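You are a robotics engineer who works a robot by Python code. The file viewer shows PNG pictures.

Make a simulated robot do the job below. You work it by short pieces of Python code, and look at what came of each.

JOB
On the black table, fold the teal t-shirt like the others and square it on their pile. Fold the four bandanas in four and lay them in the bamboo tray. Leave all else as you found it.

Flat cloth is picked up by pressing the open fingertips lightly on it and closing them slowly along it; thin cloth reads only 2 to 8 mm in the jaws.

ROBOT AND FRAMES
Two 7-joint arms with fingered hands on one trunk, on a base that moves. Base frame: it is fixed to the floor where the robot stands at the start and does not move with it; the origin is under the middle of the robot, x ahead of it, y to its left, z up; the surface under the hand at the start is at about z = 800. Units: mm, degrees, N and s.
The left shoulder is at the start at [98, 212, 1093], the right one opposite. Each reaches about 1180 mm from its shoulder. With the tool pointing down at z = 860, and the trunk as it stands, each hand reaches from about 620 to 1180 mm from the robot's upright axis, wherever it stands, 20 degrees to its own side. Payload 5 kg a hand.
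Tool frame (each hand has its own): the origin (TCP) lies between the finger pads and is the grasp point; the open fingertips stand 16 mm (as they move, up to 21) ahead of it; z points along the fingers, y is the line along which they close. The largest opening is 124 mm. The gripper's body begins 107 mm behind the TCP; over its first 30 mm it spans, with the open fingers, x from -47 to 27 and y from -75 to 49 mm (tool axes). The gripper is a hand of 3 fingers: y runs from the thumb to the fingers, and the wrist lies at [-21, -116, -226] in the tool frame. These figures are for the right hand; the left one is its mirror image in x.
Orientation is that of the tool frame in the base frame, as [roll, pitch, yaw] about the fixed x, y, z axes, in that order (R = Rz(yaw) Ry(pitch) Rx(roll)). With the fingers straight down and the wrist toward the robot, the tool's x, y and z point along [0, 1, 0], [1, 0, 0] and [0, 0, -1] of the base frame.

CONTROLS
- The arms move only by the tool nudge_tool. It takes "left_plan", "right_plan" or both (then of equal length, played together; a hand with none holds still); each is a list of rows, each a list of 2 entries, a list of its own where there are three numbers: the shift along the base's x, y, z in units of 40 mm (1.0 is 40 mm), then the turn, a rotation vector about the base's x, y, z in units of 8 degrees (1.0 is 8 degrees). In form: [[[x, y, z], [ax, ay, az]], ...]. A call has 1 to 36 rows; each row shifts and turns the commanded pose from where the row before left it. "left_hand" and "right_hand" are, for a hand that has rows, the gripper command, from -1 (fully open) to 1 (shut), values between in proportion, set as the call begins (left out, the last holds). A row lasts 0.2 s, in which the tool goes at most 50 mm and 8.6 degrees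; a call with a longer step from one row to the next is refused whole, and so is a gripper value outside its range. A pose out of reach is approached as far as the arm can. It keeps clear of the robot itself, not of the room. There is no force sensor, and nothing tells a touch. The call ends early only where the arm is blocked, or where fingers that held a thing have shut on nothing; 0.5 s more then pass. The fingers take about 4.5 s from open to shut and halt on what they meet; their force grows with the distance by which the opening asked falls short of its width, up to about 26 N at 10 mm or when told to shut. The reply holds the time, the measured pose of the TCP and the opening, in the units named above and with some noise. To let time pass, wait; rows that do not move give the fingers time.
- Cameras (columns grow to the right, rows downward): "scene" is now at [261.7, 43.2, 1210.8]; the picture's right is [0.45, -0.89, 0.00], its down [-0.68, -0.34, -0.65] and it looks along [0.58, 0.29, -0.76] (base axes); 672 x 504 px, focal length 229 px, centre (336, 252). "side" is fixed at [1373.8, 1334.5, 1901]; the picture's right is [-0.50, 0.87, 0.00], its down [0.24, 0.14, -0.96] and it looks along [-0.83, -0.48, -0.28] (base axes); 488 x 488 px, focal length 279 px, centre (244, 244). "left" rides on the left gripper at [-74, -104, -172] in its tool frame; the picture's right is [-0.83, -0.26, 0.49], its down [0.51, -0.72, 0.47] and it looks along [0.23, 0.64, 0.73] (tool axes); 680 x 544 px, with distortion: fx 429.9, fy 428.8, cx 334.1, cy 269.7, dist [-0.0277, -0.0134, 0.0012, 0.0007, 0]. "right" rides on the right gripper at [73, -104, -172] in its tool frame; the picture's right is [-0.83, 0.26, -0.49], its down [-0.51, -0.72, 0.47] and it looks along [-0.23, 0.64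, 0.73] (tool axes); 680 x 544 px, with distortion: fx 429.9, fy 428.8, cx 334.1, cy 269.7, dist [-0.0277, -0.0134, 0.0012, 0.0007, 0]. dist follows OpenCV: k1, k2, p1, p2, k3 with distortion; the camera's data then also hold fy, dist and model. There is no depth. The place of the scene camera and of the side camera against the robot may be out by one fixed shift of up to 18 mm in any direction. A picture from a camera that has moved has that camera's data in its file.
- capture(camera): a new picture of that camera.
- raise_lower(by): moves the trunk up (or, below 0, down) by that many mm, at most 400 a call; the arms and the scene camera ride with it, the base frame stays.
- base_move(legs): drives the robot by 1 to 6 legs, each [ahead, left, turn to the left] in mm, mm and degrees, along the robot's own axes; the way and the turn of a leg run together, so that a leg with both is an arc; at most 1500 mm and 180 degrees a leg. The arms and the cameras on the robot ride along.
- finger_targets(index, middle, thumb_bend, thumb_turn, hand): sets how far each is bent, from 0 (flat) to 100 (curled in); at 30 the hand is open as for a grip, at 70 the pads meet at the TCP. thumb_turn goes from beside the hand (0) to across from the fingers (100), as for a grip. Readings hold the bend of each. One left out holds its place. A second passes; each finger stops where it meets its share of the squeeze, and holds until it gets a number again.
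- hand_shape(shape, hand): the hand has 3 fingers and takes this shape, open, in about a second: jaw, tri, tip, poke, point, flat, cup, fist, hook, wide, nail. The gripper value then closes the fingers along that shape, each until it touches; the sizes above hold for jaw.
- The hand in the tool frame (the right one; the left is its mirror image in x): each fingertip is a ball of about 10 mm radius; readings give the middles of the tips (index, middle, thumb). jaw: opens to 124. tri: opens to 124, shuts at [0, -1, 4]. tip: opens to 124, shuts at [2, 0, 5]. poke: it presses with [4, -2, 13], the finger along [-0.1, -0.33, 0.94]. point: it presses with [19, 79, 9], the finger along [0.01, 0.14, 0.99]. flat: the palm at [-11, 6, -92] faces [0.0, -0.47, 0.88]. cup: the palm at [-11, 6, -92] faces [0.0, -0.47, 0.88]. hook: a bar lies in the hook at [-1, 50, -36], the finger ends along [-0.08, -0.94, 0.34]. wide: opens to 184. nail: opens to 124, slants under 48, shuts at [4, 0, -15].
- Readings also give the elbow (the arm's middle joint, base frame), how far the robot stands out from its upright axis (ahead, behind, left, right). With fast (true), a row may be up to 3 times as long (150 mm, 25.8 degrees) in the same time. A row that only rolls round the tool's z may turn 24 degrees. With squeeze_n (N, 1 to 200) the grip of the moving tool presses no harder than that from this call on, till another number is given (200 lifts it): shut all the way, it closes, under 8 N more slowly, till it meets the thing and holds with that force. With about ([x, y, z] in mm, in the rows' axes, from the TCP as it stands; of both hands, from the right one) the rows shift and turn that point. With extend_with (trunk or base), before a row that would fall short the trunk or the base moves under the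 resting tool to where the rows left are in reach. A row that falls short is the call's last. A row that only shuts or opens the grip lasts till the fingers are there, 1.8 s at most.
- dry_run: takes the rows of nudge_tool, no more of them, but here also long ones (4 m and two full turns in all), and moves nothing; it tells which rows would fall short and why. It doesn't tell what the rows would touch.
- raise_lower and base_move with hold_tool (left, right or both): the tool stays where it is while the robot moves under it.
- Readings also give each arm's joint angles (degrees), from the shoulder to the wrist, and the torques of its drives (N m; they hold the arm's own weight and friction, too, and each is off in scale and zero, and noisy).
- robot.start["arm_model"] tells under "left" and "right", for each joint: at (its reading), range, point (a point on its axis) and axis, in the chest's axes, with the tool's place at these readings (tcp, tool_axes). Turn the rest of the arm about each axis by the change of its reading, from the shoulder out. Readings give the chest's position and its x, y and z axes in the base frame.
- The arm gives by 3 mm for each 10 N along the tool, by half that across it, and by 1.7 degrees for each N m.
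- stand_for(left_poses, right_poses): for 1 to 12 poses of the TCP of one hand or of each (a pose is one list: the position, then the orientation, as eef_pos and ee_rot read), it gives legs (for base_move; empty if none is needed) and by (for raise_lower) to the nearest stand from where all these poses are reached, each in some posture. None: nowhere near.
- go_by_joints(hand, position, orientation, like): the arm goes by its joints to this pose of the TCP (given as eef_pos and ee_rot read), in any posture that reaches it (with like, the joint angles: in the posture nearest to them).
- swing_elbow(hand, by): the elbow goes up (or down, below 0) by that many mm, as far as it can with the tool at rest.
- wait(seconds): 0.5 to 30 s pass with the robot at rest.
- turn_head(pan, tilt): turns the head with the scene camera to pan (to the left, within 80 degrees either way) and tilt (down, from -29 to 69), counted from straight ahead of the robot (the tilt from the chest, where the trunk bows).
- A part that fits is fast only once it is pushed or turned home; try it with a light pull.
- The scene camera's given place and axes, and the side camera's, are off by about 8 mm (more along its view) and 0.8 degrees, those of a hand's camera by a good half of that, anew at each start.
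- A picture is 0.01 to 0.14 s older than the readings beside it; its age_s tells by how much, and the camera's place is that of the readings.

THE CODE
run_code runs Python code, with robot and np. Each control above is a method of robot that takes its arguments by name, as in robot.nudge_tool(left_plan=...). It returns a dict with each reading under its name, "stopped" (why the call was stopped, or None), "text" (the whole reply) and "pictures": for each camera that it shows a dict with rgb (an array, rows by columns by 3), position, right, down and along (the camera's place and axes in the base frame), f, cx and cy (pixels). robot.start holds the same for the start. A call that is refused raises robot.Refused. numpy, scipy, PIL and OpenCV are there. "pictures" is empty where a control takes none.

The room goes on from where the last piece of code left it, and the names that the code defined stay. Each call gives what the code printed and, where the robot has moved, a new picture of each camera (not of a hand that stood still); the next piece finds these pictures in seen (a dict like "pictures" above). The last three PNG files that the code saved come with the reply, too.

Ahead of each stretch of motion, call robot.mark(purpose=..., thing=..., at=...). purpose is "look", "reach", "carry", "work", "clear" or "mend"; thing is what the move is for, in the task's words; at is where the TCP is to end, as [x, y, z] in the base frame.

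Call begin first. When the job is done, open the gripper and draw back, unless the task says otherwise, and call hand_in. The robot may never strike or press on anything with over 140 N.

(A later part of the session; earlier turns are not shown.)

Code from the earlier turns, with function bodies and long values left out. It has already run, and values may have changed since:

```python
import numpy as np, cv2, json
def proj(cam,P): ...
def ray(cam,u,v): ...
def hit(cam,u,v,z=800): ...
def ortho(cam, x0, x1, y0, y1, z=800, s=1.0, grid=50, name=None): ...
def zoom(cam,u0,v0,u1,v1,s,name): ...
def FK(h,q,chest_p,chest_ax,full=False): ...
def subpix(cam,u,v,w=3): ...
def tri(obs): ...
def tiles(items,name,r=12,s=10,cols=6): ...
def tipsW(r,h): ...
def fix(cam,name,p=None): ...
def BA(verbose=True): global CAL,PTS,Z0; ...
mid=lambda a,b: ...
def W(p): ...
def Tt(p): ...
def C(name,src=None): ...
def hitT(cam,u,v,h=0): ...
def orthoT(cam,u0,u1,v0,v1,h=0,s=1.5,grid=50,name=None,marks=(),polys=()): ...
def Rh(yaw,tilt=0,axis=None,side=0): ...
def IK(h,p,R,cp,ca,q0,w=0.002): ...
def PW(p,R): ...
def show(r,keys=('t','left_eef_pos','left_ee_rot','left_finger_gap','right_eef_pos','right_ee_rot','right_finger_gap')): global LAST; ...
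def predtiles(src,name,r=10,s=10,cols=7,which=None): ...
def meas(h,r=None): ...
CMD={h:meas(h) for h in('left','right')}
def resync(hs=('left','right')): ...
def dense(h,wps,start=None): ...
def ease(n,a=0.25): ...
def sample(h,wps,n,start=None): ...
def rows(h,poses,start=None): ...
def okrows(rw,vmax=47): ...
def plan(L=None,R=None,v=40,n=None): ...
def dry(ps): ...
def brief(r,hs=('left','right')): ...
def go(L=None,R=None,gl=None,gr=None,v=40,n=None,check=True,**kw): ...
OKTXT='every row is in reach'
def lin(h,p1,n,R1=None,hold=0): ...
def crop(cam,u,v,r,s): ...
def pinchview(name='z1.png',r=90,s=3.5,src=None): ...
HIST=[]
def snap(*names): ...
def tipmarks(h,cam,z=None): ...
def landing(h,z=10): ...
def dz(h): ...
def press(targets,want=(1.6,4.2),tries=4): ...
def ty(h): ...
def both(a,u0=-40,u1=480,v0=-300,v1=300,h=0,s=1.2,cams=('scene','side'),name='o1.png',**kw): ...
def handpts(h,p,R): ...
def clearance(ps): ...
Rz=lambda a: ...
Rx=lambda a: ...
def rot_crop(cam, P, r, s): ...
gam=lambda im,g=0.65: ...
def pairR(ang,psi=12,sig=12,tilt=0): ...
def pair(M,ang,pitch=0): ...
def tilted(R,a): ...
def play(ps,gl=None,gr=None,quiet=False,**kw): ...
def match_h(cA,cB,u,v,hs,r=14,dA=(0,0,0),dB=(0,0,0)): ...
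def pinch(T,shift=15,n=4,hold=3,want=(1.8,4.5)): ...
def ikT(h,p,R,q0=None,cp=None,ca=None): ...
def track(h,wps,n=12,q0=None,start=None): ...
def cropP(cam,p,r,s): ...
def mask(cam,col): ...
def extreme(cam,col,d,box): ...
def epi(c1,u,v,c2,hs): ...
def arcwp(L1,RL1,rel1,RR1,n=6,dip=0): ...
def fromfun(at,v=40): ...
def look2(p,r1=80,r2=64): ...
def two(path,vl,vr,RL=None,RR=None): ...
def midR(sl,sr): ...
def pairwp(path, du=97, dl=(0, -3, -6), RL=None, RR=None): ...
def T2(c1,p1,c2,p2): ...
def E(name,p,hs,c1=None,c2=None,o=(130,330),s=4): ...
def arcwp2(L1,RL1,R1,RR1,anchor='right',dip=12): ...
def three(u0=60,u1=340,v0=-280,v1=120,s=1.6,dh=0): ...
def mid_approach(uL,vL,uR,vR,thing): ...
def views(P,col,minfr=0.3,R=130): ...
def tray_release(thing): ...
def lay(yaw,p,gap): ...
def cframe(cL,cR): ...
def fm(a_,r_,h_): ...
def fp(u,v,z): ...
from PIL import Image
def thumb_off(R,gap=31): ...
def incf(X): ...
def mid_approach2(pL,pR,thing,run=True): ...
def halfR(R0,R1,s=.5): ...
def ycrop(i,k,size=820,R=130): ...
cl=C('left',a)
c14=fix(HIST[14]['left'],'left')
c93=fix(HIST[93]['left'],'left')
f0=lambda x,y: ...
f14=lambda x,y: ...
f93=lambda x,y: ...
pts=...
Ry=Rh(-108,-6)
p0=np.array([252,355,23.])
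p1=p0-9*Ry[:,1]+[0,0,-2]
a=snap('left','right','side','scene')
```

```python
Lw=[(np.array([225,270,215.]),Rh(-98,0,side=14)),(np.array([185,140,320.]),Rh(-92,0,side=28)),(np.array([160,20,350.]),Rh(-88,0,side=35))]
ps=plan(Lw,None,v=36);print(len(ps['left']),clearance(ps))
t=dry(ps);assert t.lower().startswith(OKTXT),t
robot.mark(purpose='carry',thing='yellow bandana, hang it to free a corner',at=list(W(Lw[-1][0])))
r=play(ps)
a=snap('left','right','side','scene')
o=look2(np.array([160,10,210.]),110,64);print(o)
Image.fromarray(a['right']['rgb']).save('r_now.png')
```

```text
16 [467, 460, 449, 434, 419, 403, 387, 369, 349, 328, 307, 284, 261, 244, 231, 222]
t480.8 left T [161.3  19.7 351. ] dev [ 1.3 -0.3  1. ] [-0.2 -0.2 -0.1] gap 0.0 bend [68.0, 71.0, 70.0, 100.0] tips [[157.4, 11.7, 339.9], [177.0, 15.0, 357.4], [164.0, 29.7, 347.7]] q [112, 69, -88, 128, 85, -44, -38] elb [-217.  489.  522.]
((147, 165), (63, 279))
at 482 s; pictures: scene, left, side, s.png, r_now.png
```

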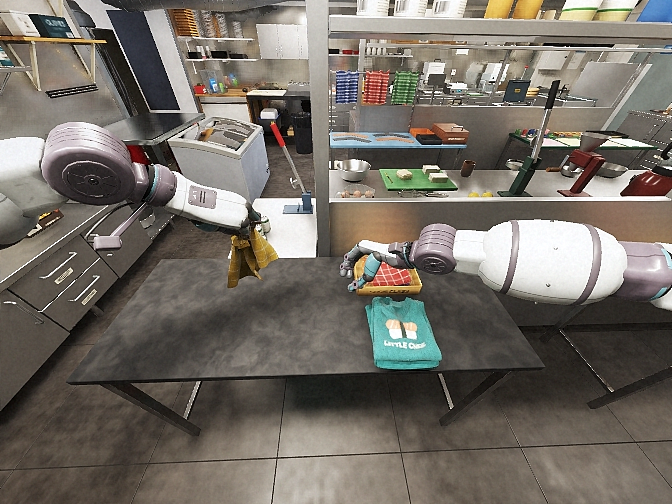

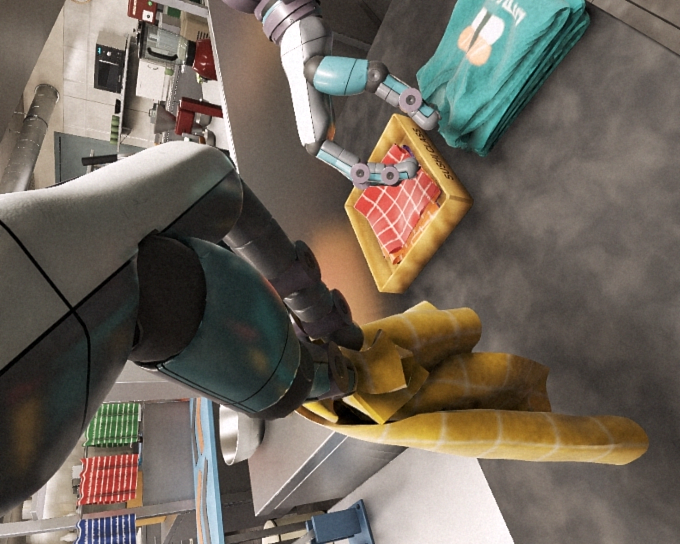

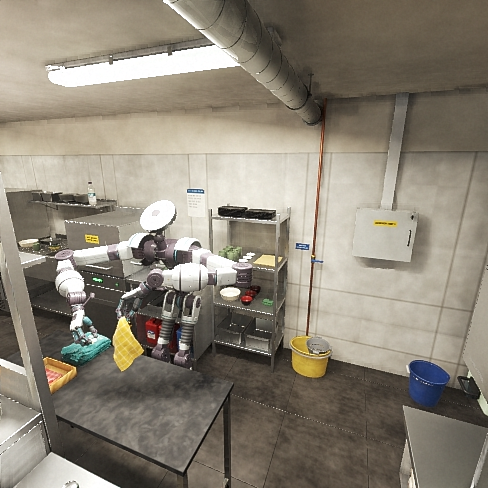

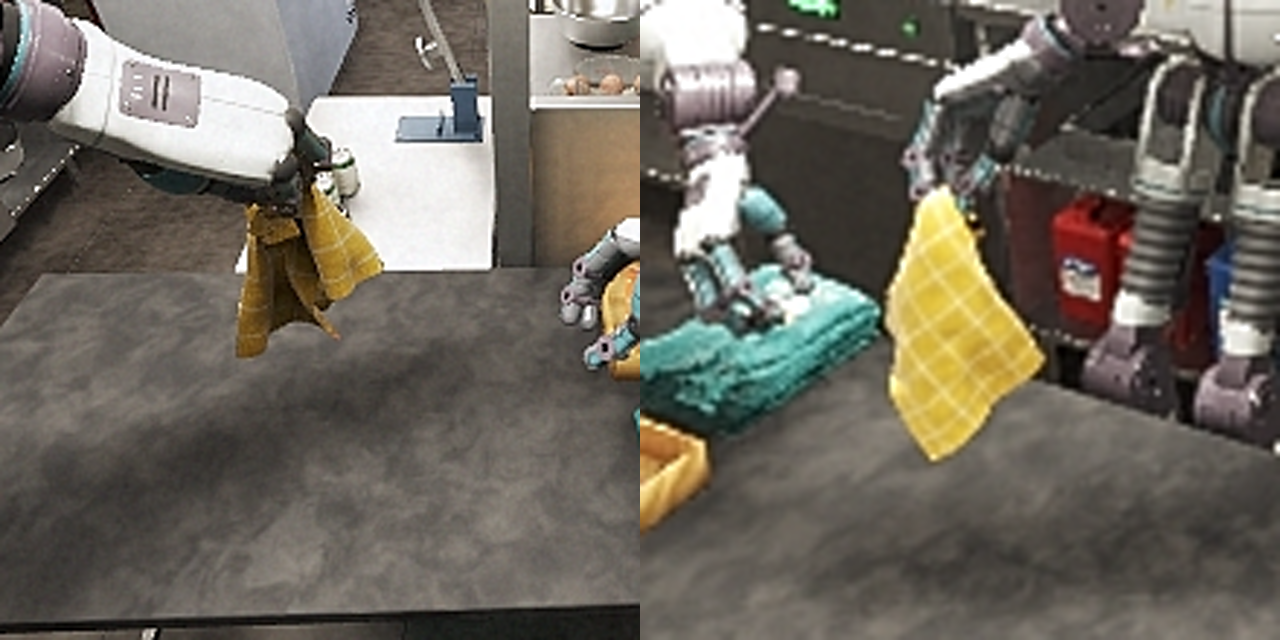

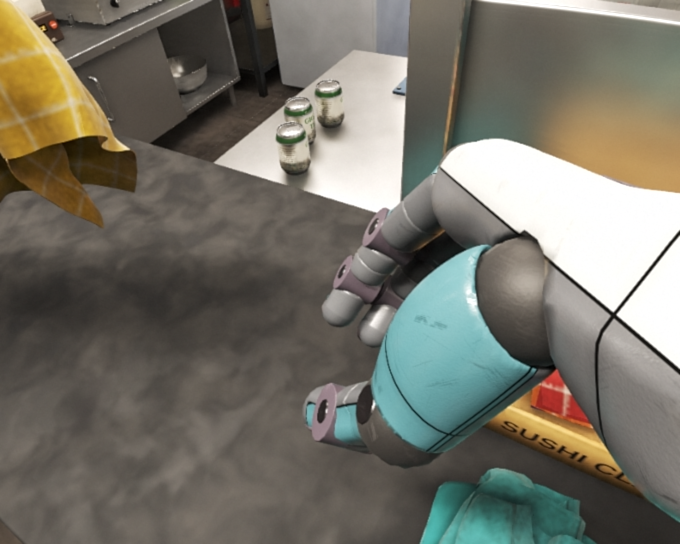

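```python
cl=C('left',a);cr=C('right',a);cs=C('scene',a);cd=C('side',a)
def gam(x,g=.6): return (255*(np.array(x)/255.)**g).astype(np.uint8)
i1=gam(Image.fromarray(a['right']['rgb']).crop((0,60,180,250)).resize((900,950),Image.LANCZOS))
i2=gam(Image.fromarray(a['scene']['rgb']).crop((215,215,295,300)).resize((894,950),Image.LANCZOS))
Image.fromarray(np.hstack([i1,i2])).save('c.png')
Image.fromarray(gam(Image.fromarray(a['left']['rgb']).crop((290,270,680,490)).resize((1560,880),Image.LANCZOS))).save('l_c.png')
k=640/220
print(T2(cr,(103,227.5),cs,(147+339/k-.5,165+338/k-.5)))
print(T2(cr,(130,150),cs,(147+383/k-.5,165+266/k-.5)))
```

```text
(array([196.,  16., 145.]), [1.4, 1.4])
(array([221., -37., 220.]), [3.1, 3.1])
at 482 s; pictures: c.png, l_c.png
```

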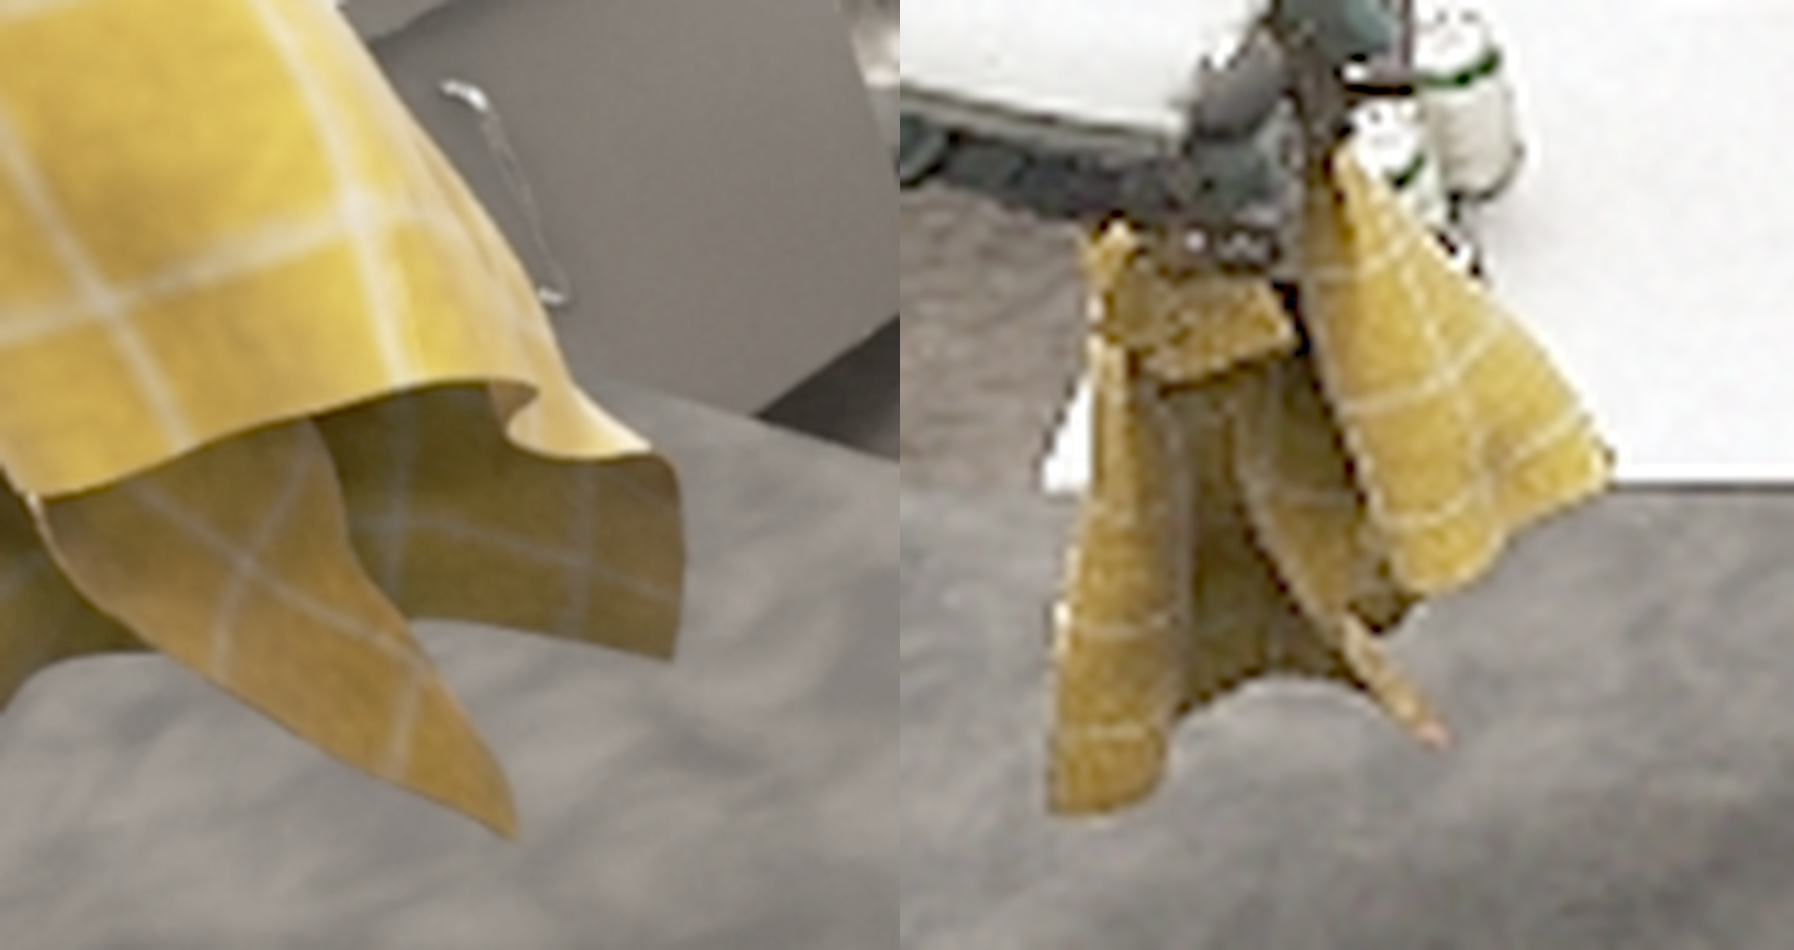

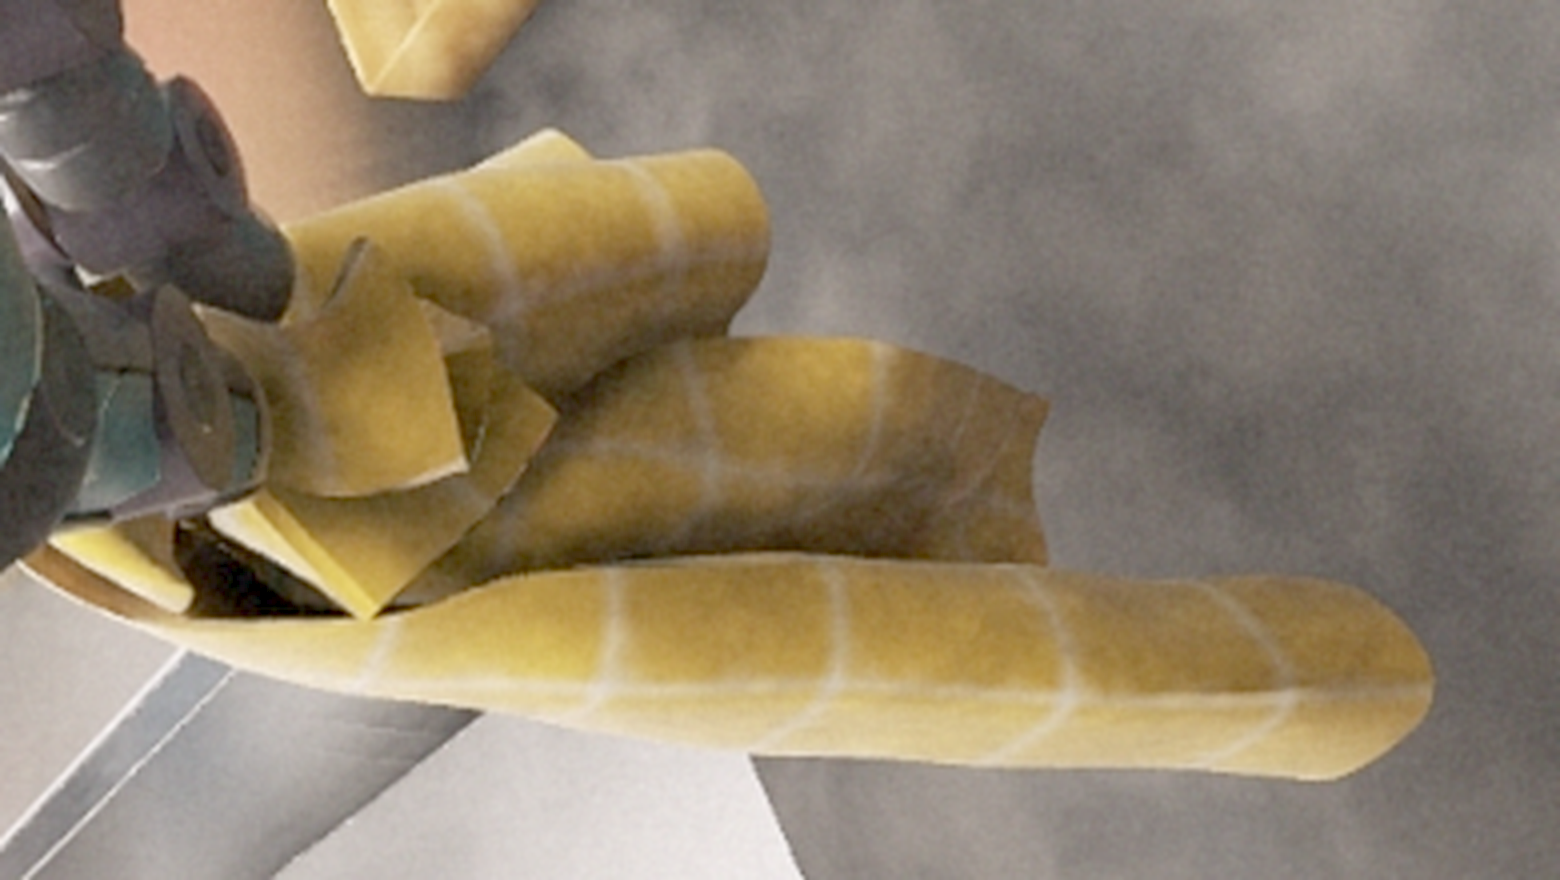

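```python
fr=lambda x,y:(x/5-.4,60+y/5-.4);fl=lambda x,y:(290+x/4-.4,270+y/4-.4)
Q={}
for k_,(p,q) in {'tip':((517,840),(1048,402)),'e1a':((392,778),(985,378)),'e1b':((215,675),(882,342)),'x21':((245,563),(862,478)),'x11':((420,665),(945,495)),'e2a':((447,690),(1035,510)),'x31':((125,485),(712,470))}.items():
    X,e=tri([(cr,*fr(*p)),(cl,*fl(*q))]);Q[k_]=Tt(X);print(k_,Tt(X).round(0),np.round(e,1))
print('other',T2(cr,fr(672,660),cs,(215+(1385-900)/11.18-.45,215+630/11.18-.45)),T2(cr,fr(672,660),cd,(63+(935-640)/5-.4,279+462/5-.4)))
print('tube',T2(cr,fr(35,497),cl,fl(750,300)),T2(cr,fr(300,412),cl,fl(735,155)),T2(cr,fr(655,452),cl,fl(555,130)))
```

```text
tip [192.  12. 145.] [2.6 2.6]
e1a [182.  11. 169.] [0.1 0.1]
e1b [171.   9. 202.] [2.9 2.9]
x21 [188.  26. 203.] [2. 2.]
x11 [200.  25. 173.] [0.5 0.5]
e2a [200.  31. 160.] [5.7 5.7]
x31 [185.  22. 229.] [9.9 9.9]
other (array([250.,  45., 133.]), [0.5, 0.5]) (array([253.,  51., 129.]), [0.3, 0.3])
tube (array([164.,   6., 236.]), [3.1, 3.1]) (array([175., -24., 233.]), [12.1, 12.1]) (array([205., -57., 227.]), [3.6, 3.6])
at 482 s; pictures: none, as the robot has not moved
```

```python
fs=lambda x,y:(215+(x-900)/11.18-.45,215+y/11.18-.45);fd=lambda x,y:(63+(x-640)/5-.4,279+y/5-.4)
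print('near tube',T2(cl,fl(1432,680),cd,fd(1045,358)),T2(cl,fl(1432,680),cs,fs(1100,812)),T2(cl,fl(1330,578),cs,fs(1168,770)))
for yaw in(-45,-35):
  for sd in(65,80,92):
    R=Rh(yaw,0,side=sd);pg=np.array([194,22,168.])
    w=[(pg-110*R[:,2]+[0,-30,5],halfR(CMD['right'][1],R,.8)),(pg-50*R[:,2],R),(pg,R)]
    q,e,m=track('right',w);ps=plan(None,w,v=34)
    print(yaw,sd,q.round(),round(e,3),round(m),len(ps['right']),min(clearance(ps)),dry(ps)[:60])
```

```text
near tube (array([138.,  88., 176.]), [2.0, 2.0]) (array([144.,  84., 176.]), [4.4, 4.4]) (array([146.,  67., 185.]), [6.8, 6.8])
-45 65 [ 63.  18. -79. 113. -22. -86. 151.] 0.002 8 18 85 every row is in reach
right fingertips at the last pose, as 
-45 80 [ 43.  14. -63. 110. -44. -66. 151.] 0.003 11 20 121 every row is in reach
right fingertips at the last pose, as 
-45 92 [ 26.   4. -46. 106. -65. -43. 157.] 0.001 14 20 140 every row is in reach
right fingertips at the last pose, as 
-35 65 [ 63.  22. -76. 115. -18. -74. 146.] 0.002 11 16 77 every row is in reach
right fingertips at the last pose, as 
-35 80 [ 43.  18. -60. 112. -37. -54. 147.] 0.002 14 18 115 every row is in reach
right fingertips at the last pose, as 
-35 92 [ 25.   5. -41. 107. -52. -30. 147.] 0.0 17 20 141 every row is in reach
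right fingertips at the last pose, as
at 482 s; pictures: scene, side
```

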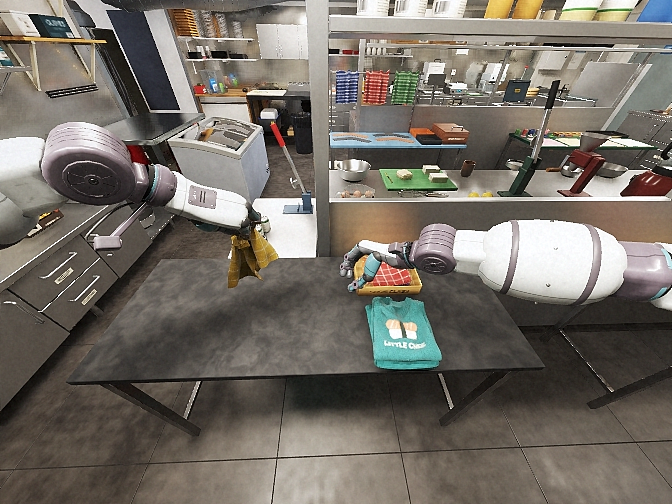

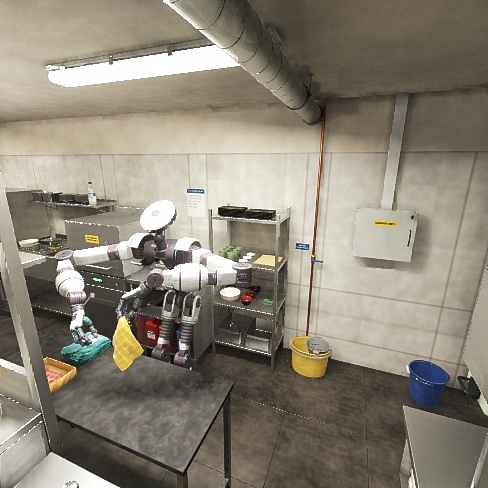

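```python
Rg=Rh(-40,0,side=78);pg=np.array([194,22,170.])
w=[(pg-115*Rg[:,2]+[10,-35,-8],halfR(CMD['right'][1],Rg,.8)),(pg-75*Rg[:,2]+[0,0,-6],Rg),(pg-52*Rg[:,2]+[0,0,-4],Rg)]
robot.mark(purpose='reach',thing='yellow bandana, first corner',at=list(W(pg)))
r=go(None,w,v=34)
a=snap('left','right','side','scene')
o=look2(np.array([160,10,210.]),110,64);print(o)
```

```text
t485.2 right T [162.4 -15.3 176.5] dev [ 1.1  1.7 -0.3] [ 0.  0. -0.] gap 32.3 bend [59.0, 59.0, 60.0, 100.0] tips [[186.7, -26.7, 185.0], [185.2, -30.3, 160.7], [143.3, 5.4, 175.7]] q [45, 23, -66, 119, -38, -66, 151] elb [-207. -525.  111.]
((147, 165), (63, 279))
at 486 s; pictures: scene, right, side, s.png
```

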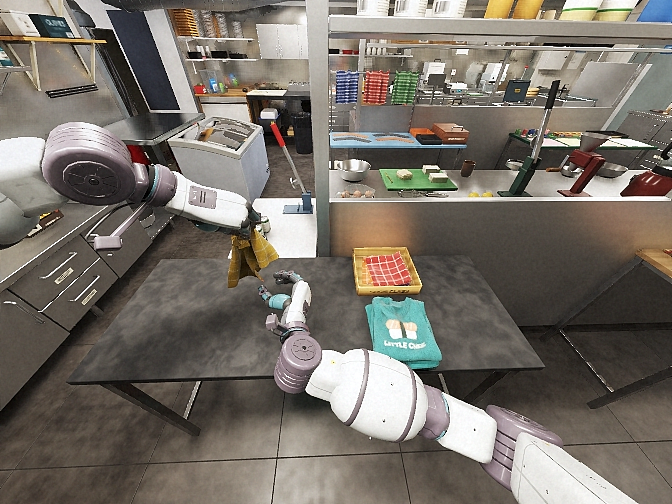

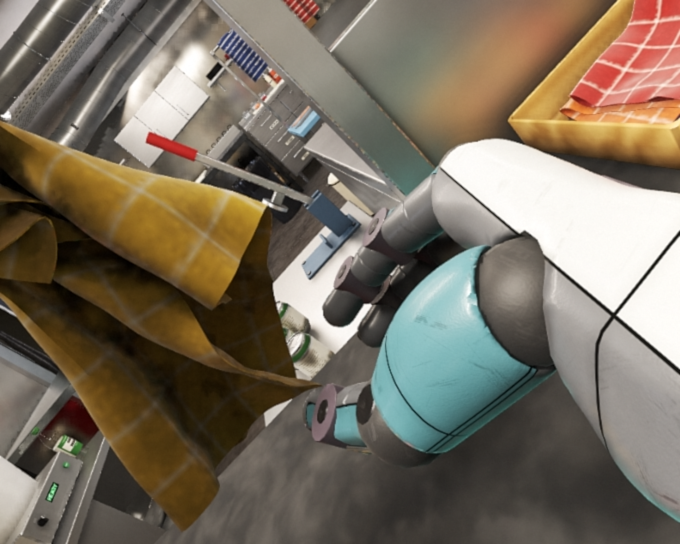

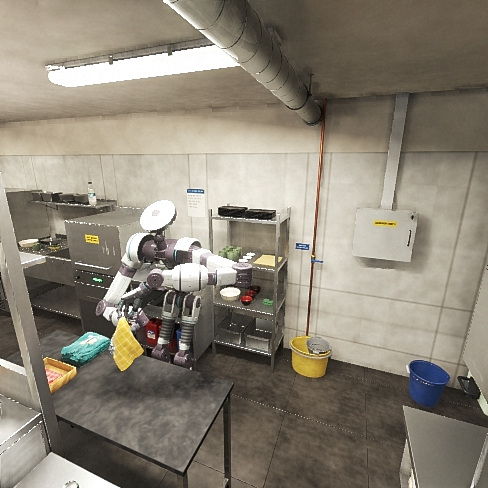

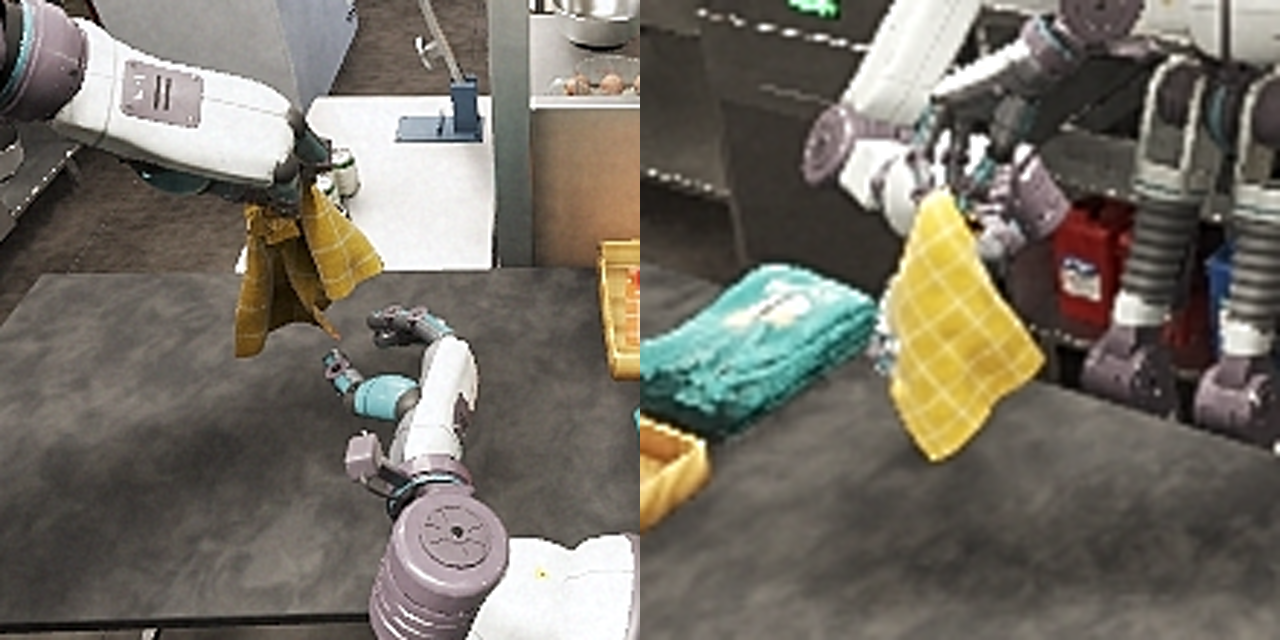

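```python
cr0=cr;cl=C('left',a);cr=C('right',a);cs=C('scene',a);cd=C('side',a)
Image.fromarray(gam(Image.fromarray(a['right']['rgb']).crop((100,250,400,450)).resize((1500,1000),Image.LANCZOS),.5)).save('c.png')
p,R=meas('right')
for k_,v_ in Q.items(): print(k_,np.round(proj(cr,W(v_))),np.round((v_-p)@R))
X,e=tri([(cr,321,385),(cr0,*fr(517,840))]);print(Tt(X).round(),e,((Tt(X)-p)@R).round())
X,e=tri([(cr,321,385),(cr0,*fr(517,840)),(cl,*fl(1048,402))]);print(Tt(X).round(),e,((Tt(X)-p)@R).round())
```

```text
tip [339. 393.] [-23.   5.  46.]
e1a [313. 381.] [-0. -2. 34.]
e1b [271. 358.] [30. -9. 19.]
x21 [245. 363.] [36. -7. 42.]
x11 [287. 377.] [ 8.  3. 55.]
e2a [296. 395.] [-4. -1. 62.]
x31 [210. 334.] [60. -7. 31.]
[195.  14. 150.] [np.float64(4.8), np.float64(4.8)] [-16.   6.  48.]
[192.  14. 149.] [np.float64(6.9), np.float64(4.0), np.float64(5.7)] [-18.   4.  46.]
at 486 s; pictures: c.png
```

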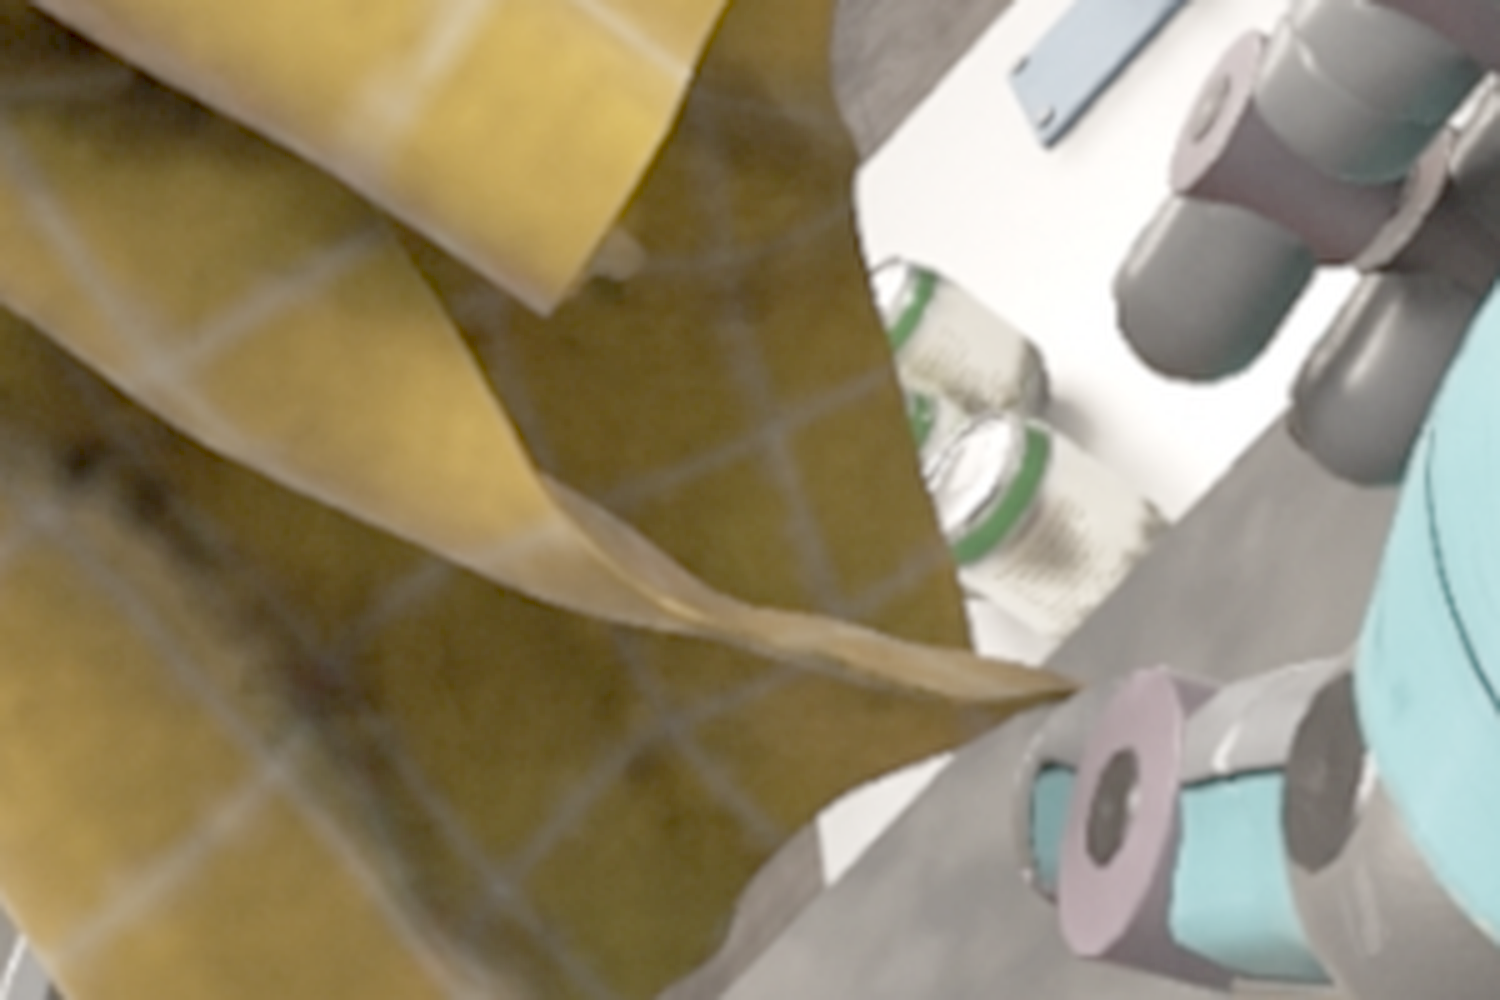

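```python
p,R=CMD['right'];p1=p+R@np.array([10,2,51.])
robot.mark(purpose='reach',thing='yellow bandana, first corner',at=list(W(p1)))
r=go(None,[(p1,None)],v=16)
a=snap('right');Image.fromarray(gam(Image.fromarray(a['right']['rgb']).crop((150,230,450,480)).resize((1200,1000),Image.LANCZOS),.6)).save('c.png')
```

```text
t487.3 right T [197.2  23.3 175.9] dev [ 1.   1.8 -0.1] [-0.1  0.1 -0. ] gap 32.3 bend [59.0, 59.0, 60.0, 100.0] tips [[221.5, 11.9, 184.3], [220.0, 8.2, 160.1], [178.1, 44.0, 175.1]] q [48, 18, -66, 112, -37, -65, 150] elb [-181. -484.  112.]
at 488 s; pictures: scene, right, side, c.png
```

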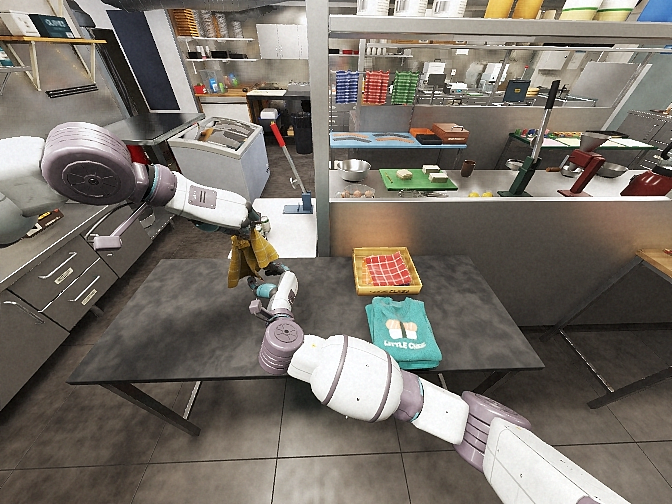

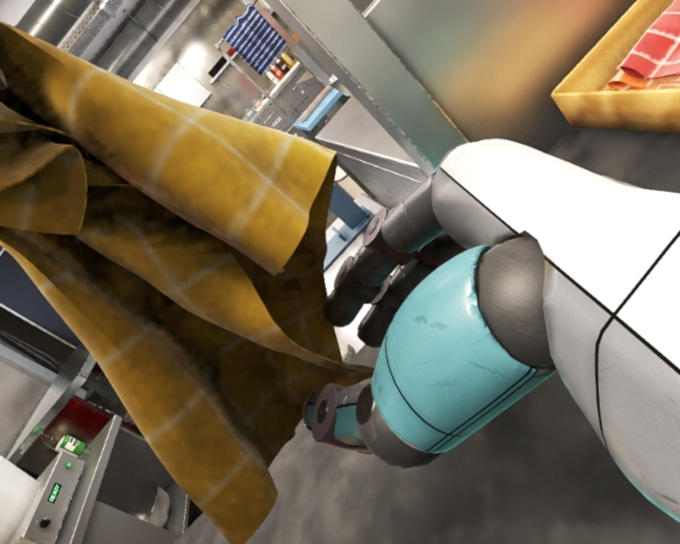

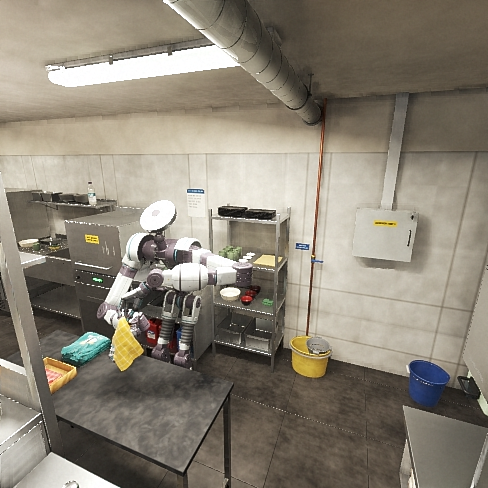

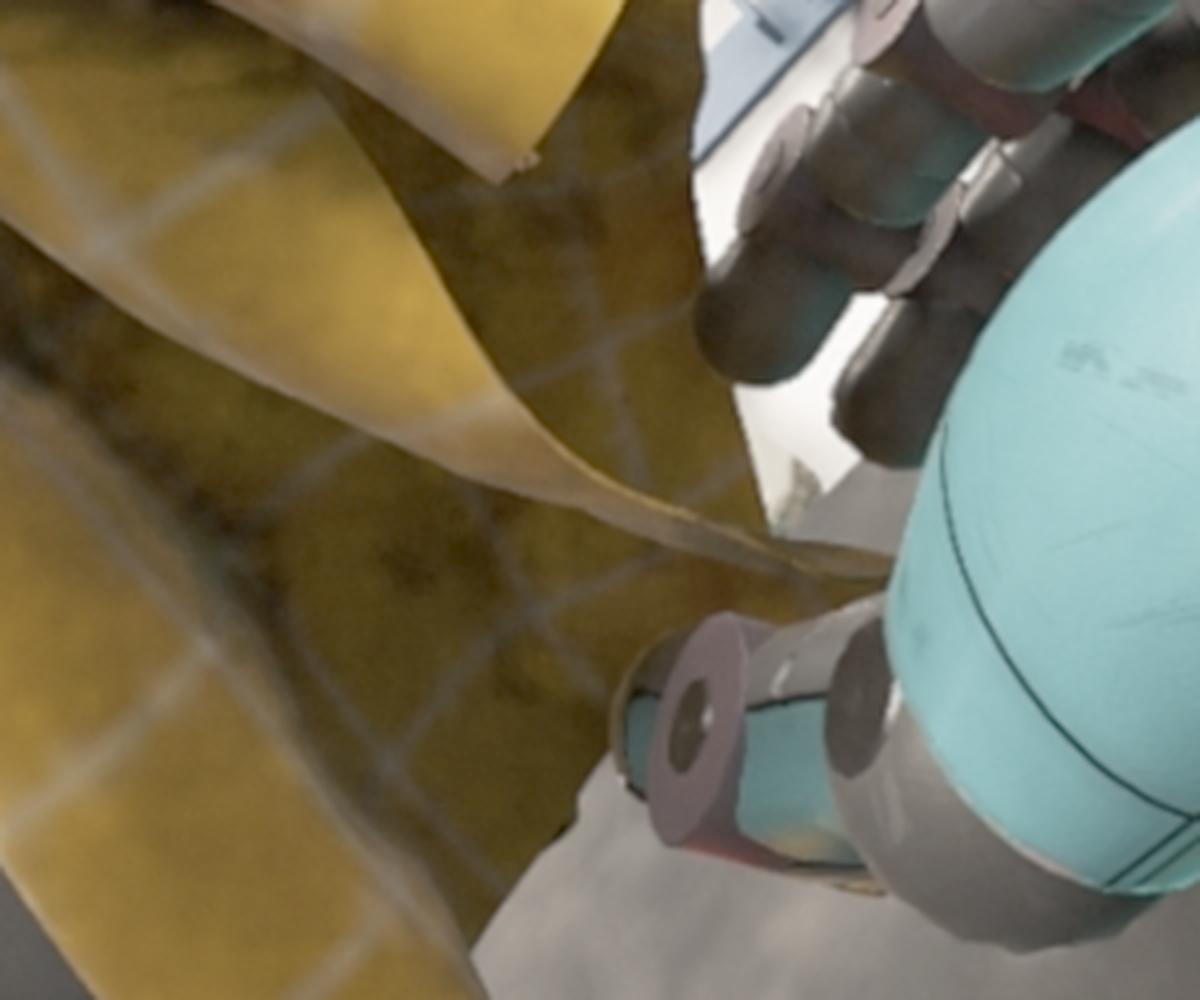

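```python
r=play({'right':lin('right',CMD['right'][0],1,hold=3)},None,1)
a=snap('right');Image.fromarray(gam(Image.fromarray(a['right']['rgb']).crop((150,230,450,480)).resize((1200,1000),Image.LANCZOS),.6)).save('c.png')
for RRh in (Rh(0,30),Rh(10,35,side=5)):
    at=arcwp2((165,15,285),Rh(-60,5,side=10),(175,-120,378),RRh,anchor='left',dip=8)
    ps=fromfun(at,v=34);print(len(ps['left']),clearance(ps));print(dry(ps)[:200])
print([np.round(p_[0]).tolist() for p_ in ps['right']])
```

```text
t490.1 right T [197.1  23.3 176.3] dev [0.9 1.8 0.3] [-0.1  0.1 -0. ] gap 0.0 bend [70.0, 71.0, 70.0, 100.0] tips [[204.6, 26.3, 183.7], [200.4, 22.7, 160.0], [191.9, 30.8, 173.7]] q [48, 18, -66, 112, -37, -65, 150] elb [-181. -484.  112.]
13 [103, 98, 93, 91, 91, 90, 86, 81, 73, 64, 52, 46, 44]
every row is in reach
left fingertips at the last pose, as now bent (base frame): [[603.0, 202.0, 1079.0], [621.0, 219.0, 1086.0], [600.0, 222.0, 1082.0]]
right fingertips at the last pose, as now ben
13 [104, 102, 100, 102, 102, 101, 92, 82, 73, 64, 52, 46, 44]
every row is in reach
left fingertips at the last pose, as now bent (base frame): [[603.0, 202.0, 1079.0], [621.0, 219.0, 1086.0], [600.0, 222.0, 1082.0]]
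right fingertips at the last pose, as now ben
[[198.0, 12.0, 176.0], [202.0, -9.0, 177.0], [206.0, -38.0, 184.0], [209.0, -68.0, 197.0], [210.0, -93.0, 214.0], [209.0, -114.0, 235.0], [206.0, -129.0, 259.0], [202.0, -138.0, 284.0], [197.0, -142.0, 310.0], [190.0, -139.0, 336.0], [182.0, -132.0, 359.0], [177.0, -124.0, 372.0], [175.0, -120.0, 378.0]]
at 491 s; pictures: scene, right, side, c.png
```

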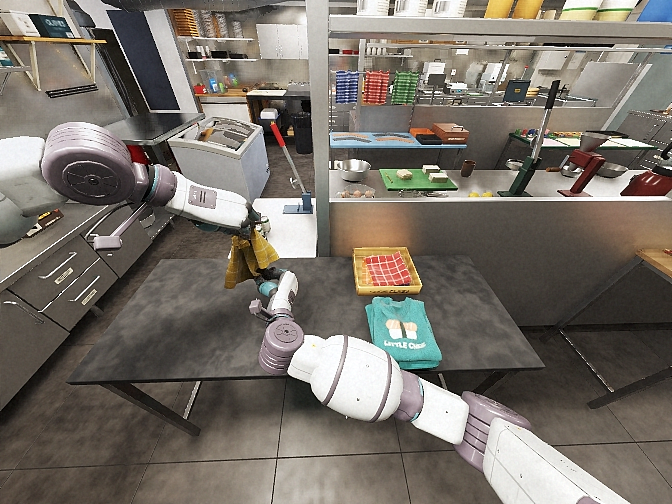

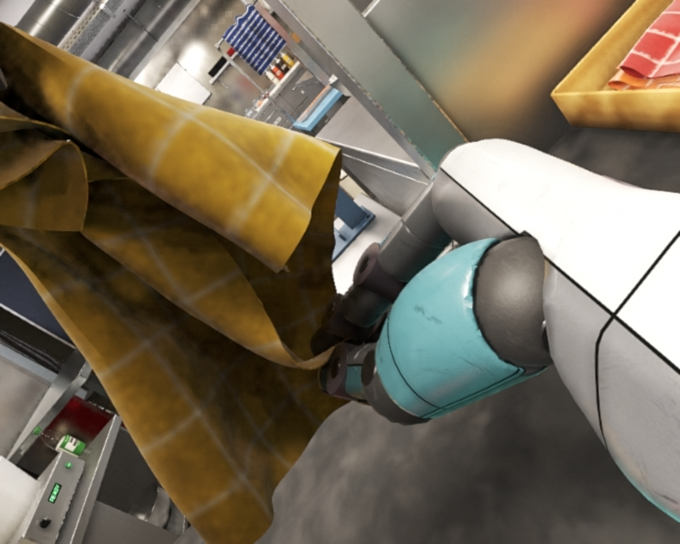

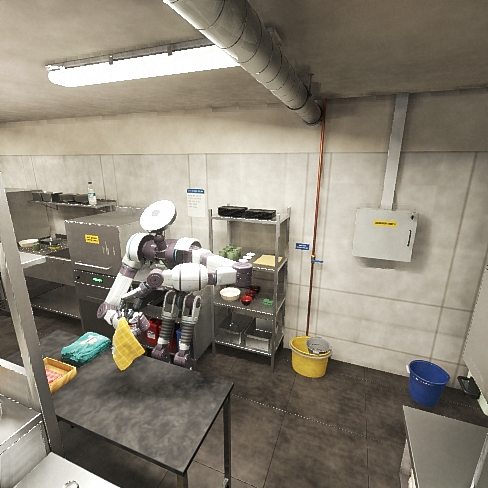

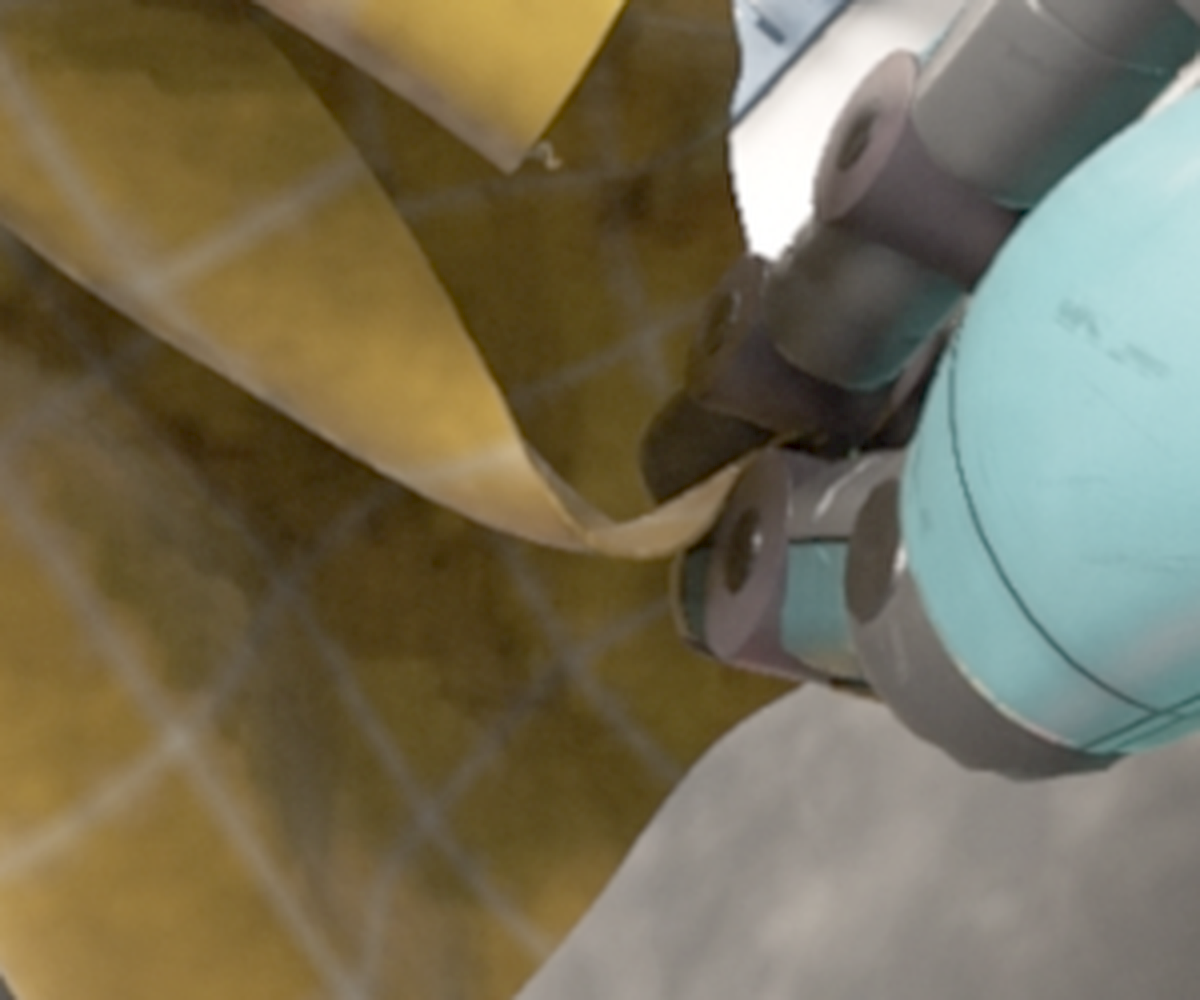

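```python
at=arcwp2((165,18,285),Rh(-55,5,side=5),(175,-120,380),Rh(5,32),anchor='left',dip=8)
ps=fromfun(at,v=34);print(len(ps['left']),clearance(ps));t=dry(ps);assert t.lower().startswith(OKTXT),t
robot.mark(purpose='carry',thing='yellow bandana, hang it by its corner',at=list(W(np.array([175,-120,380.]))))
r=play(ps)
a=snap('left','right','side','scene')
o=look2(np.array([170,-60,240.]),110,64);print(o)
```

```text
13 [104, 100, 97, 97, 99, 97, 93, 84, 76, 70, 60, 56, 54]
t493.9 left T [166.2  17.8 285.1] dev [ 1.2 -0.2  0.1] [ 0.1 -0.3 -0.2] gap 0.0 bend [68.0, 71.0, 70.0, 100.0] tips [[163.5, 5.7, 278.2], [182.9, 22.9, 283.3], [161.6, 26.2, 279.9]] q [109, 65, -91, 121, 83, -47, 2] elb [-188.  474.  510.]
t493.9 right T [ 175.7 -118.5  379.4] dev [ 0.7  1.5 -0.6] [ 0.1 -0.2 -0.5] gap 0.0 bend [70.0, 71.0, 70.0, 100.0] tips [[181.1, -109.4, 376.9], [182.3, -133.9, 375.8], [171.7, -121.8, 373.2]] q [92, 31, -73, 133, 13, -100, 77] elb [  -6. -584.  394.]
((173, 154), (50, 272))
at 494 s; pictures: scene, right, left, side, s.png
```

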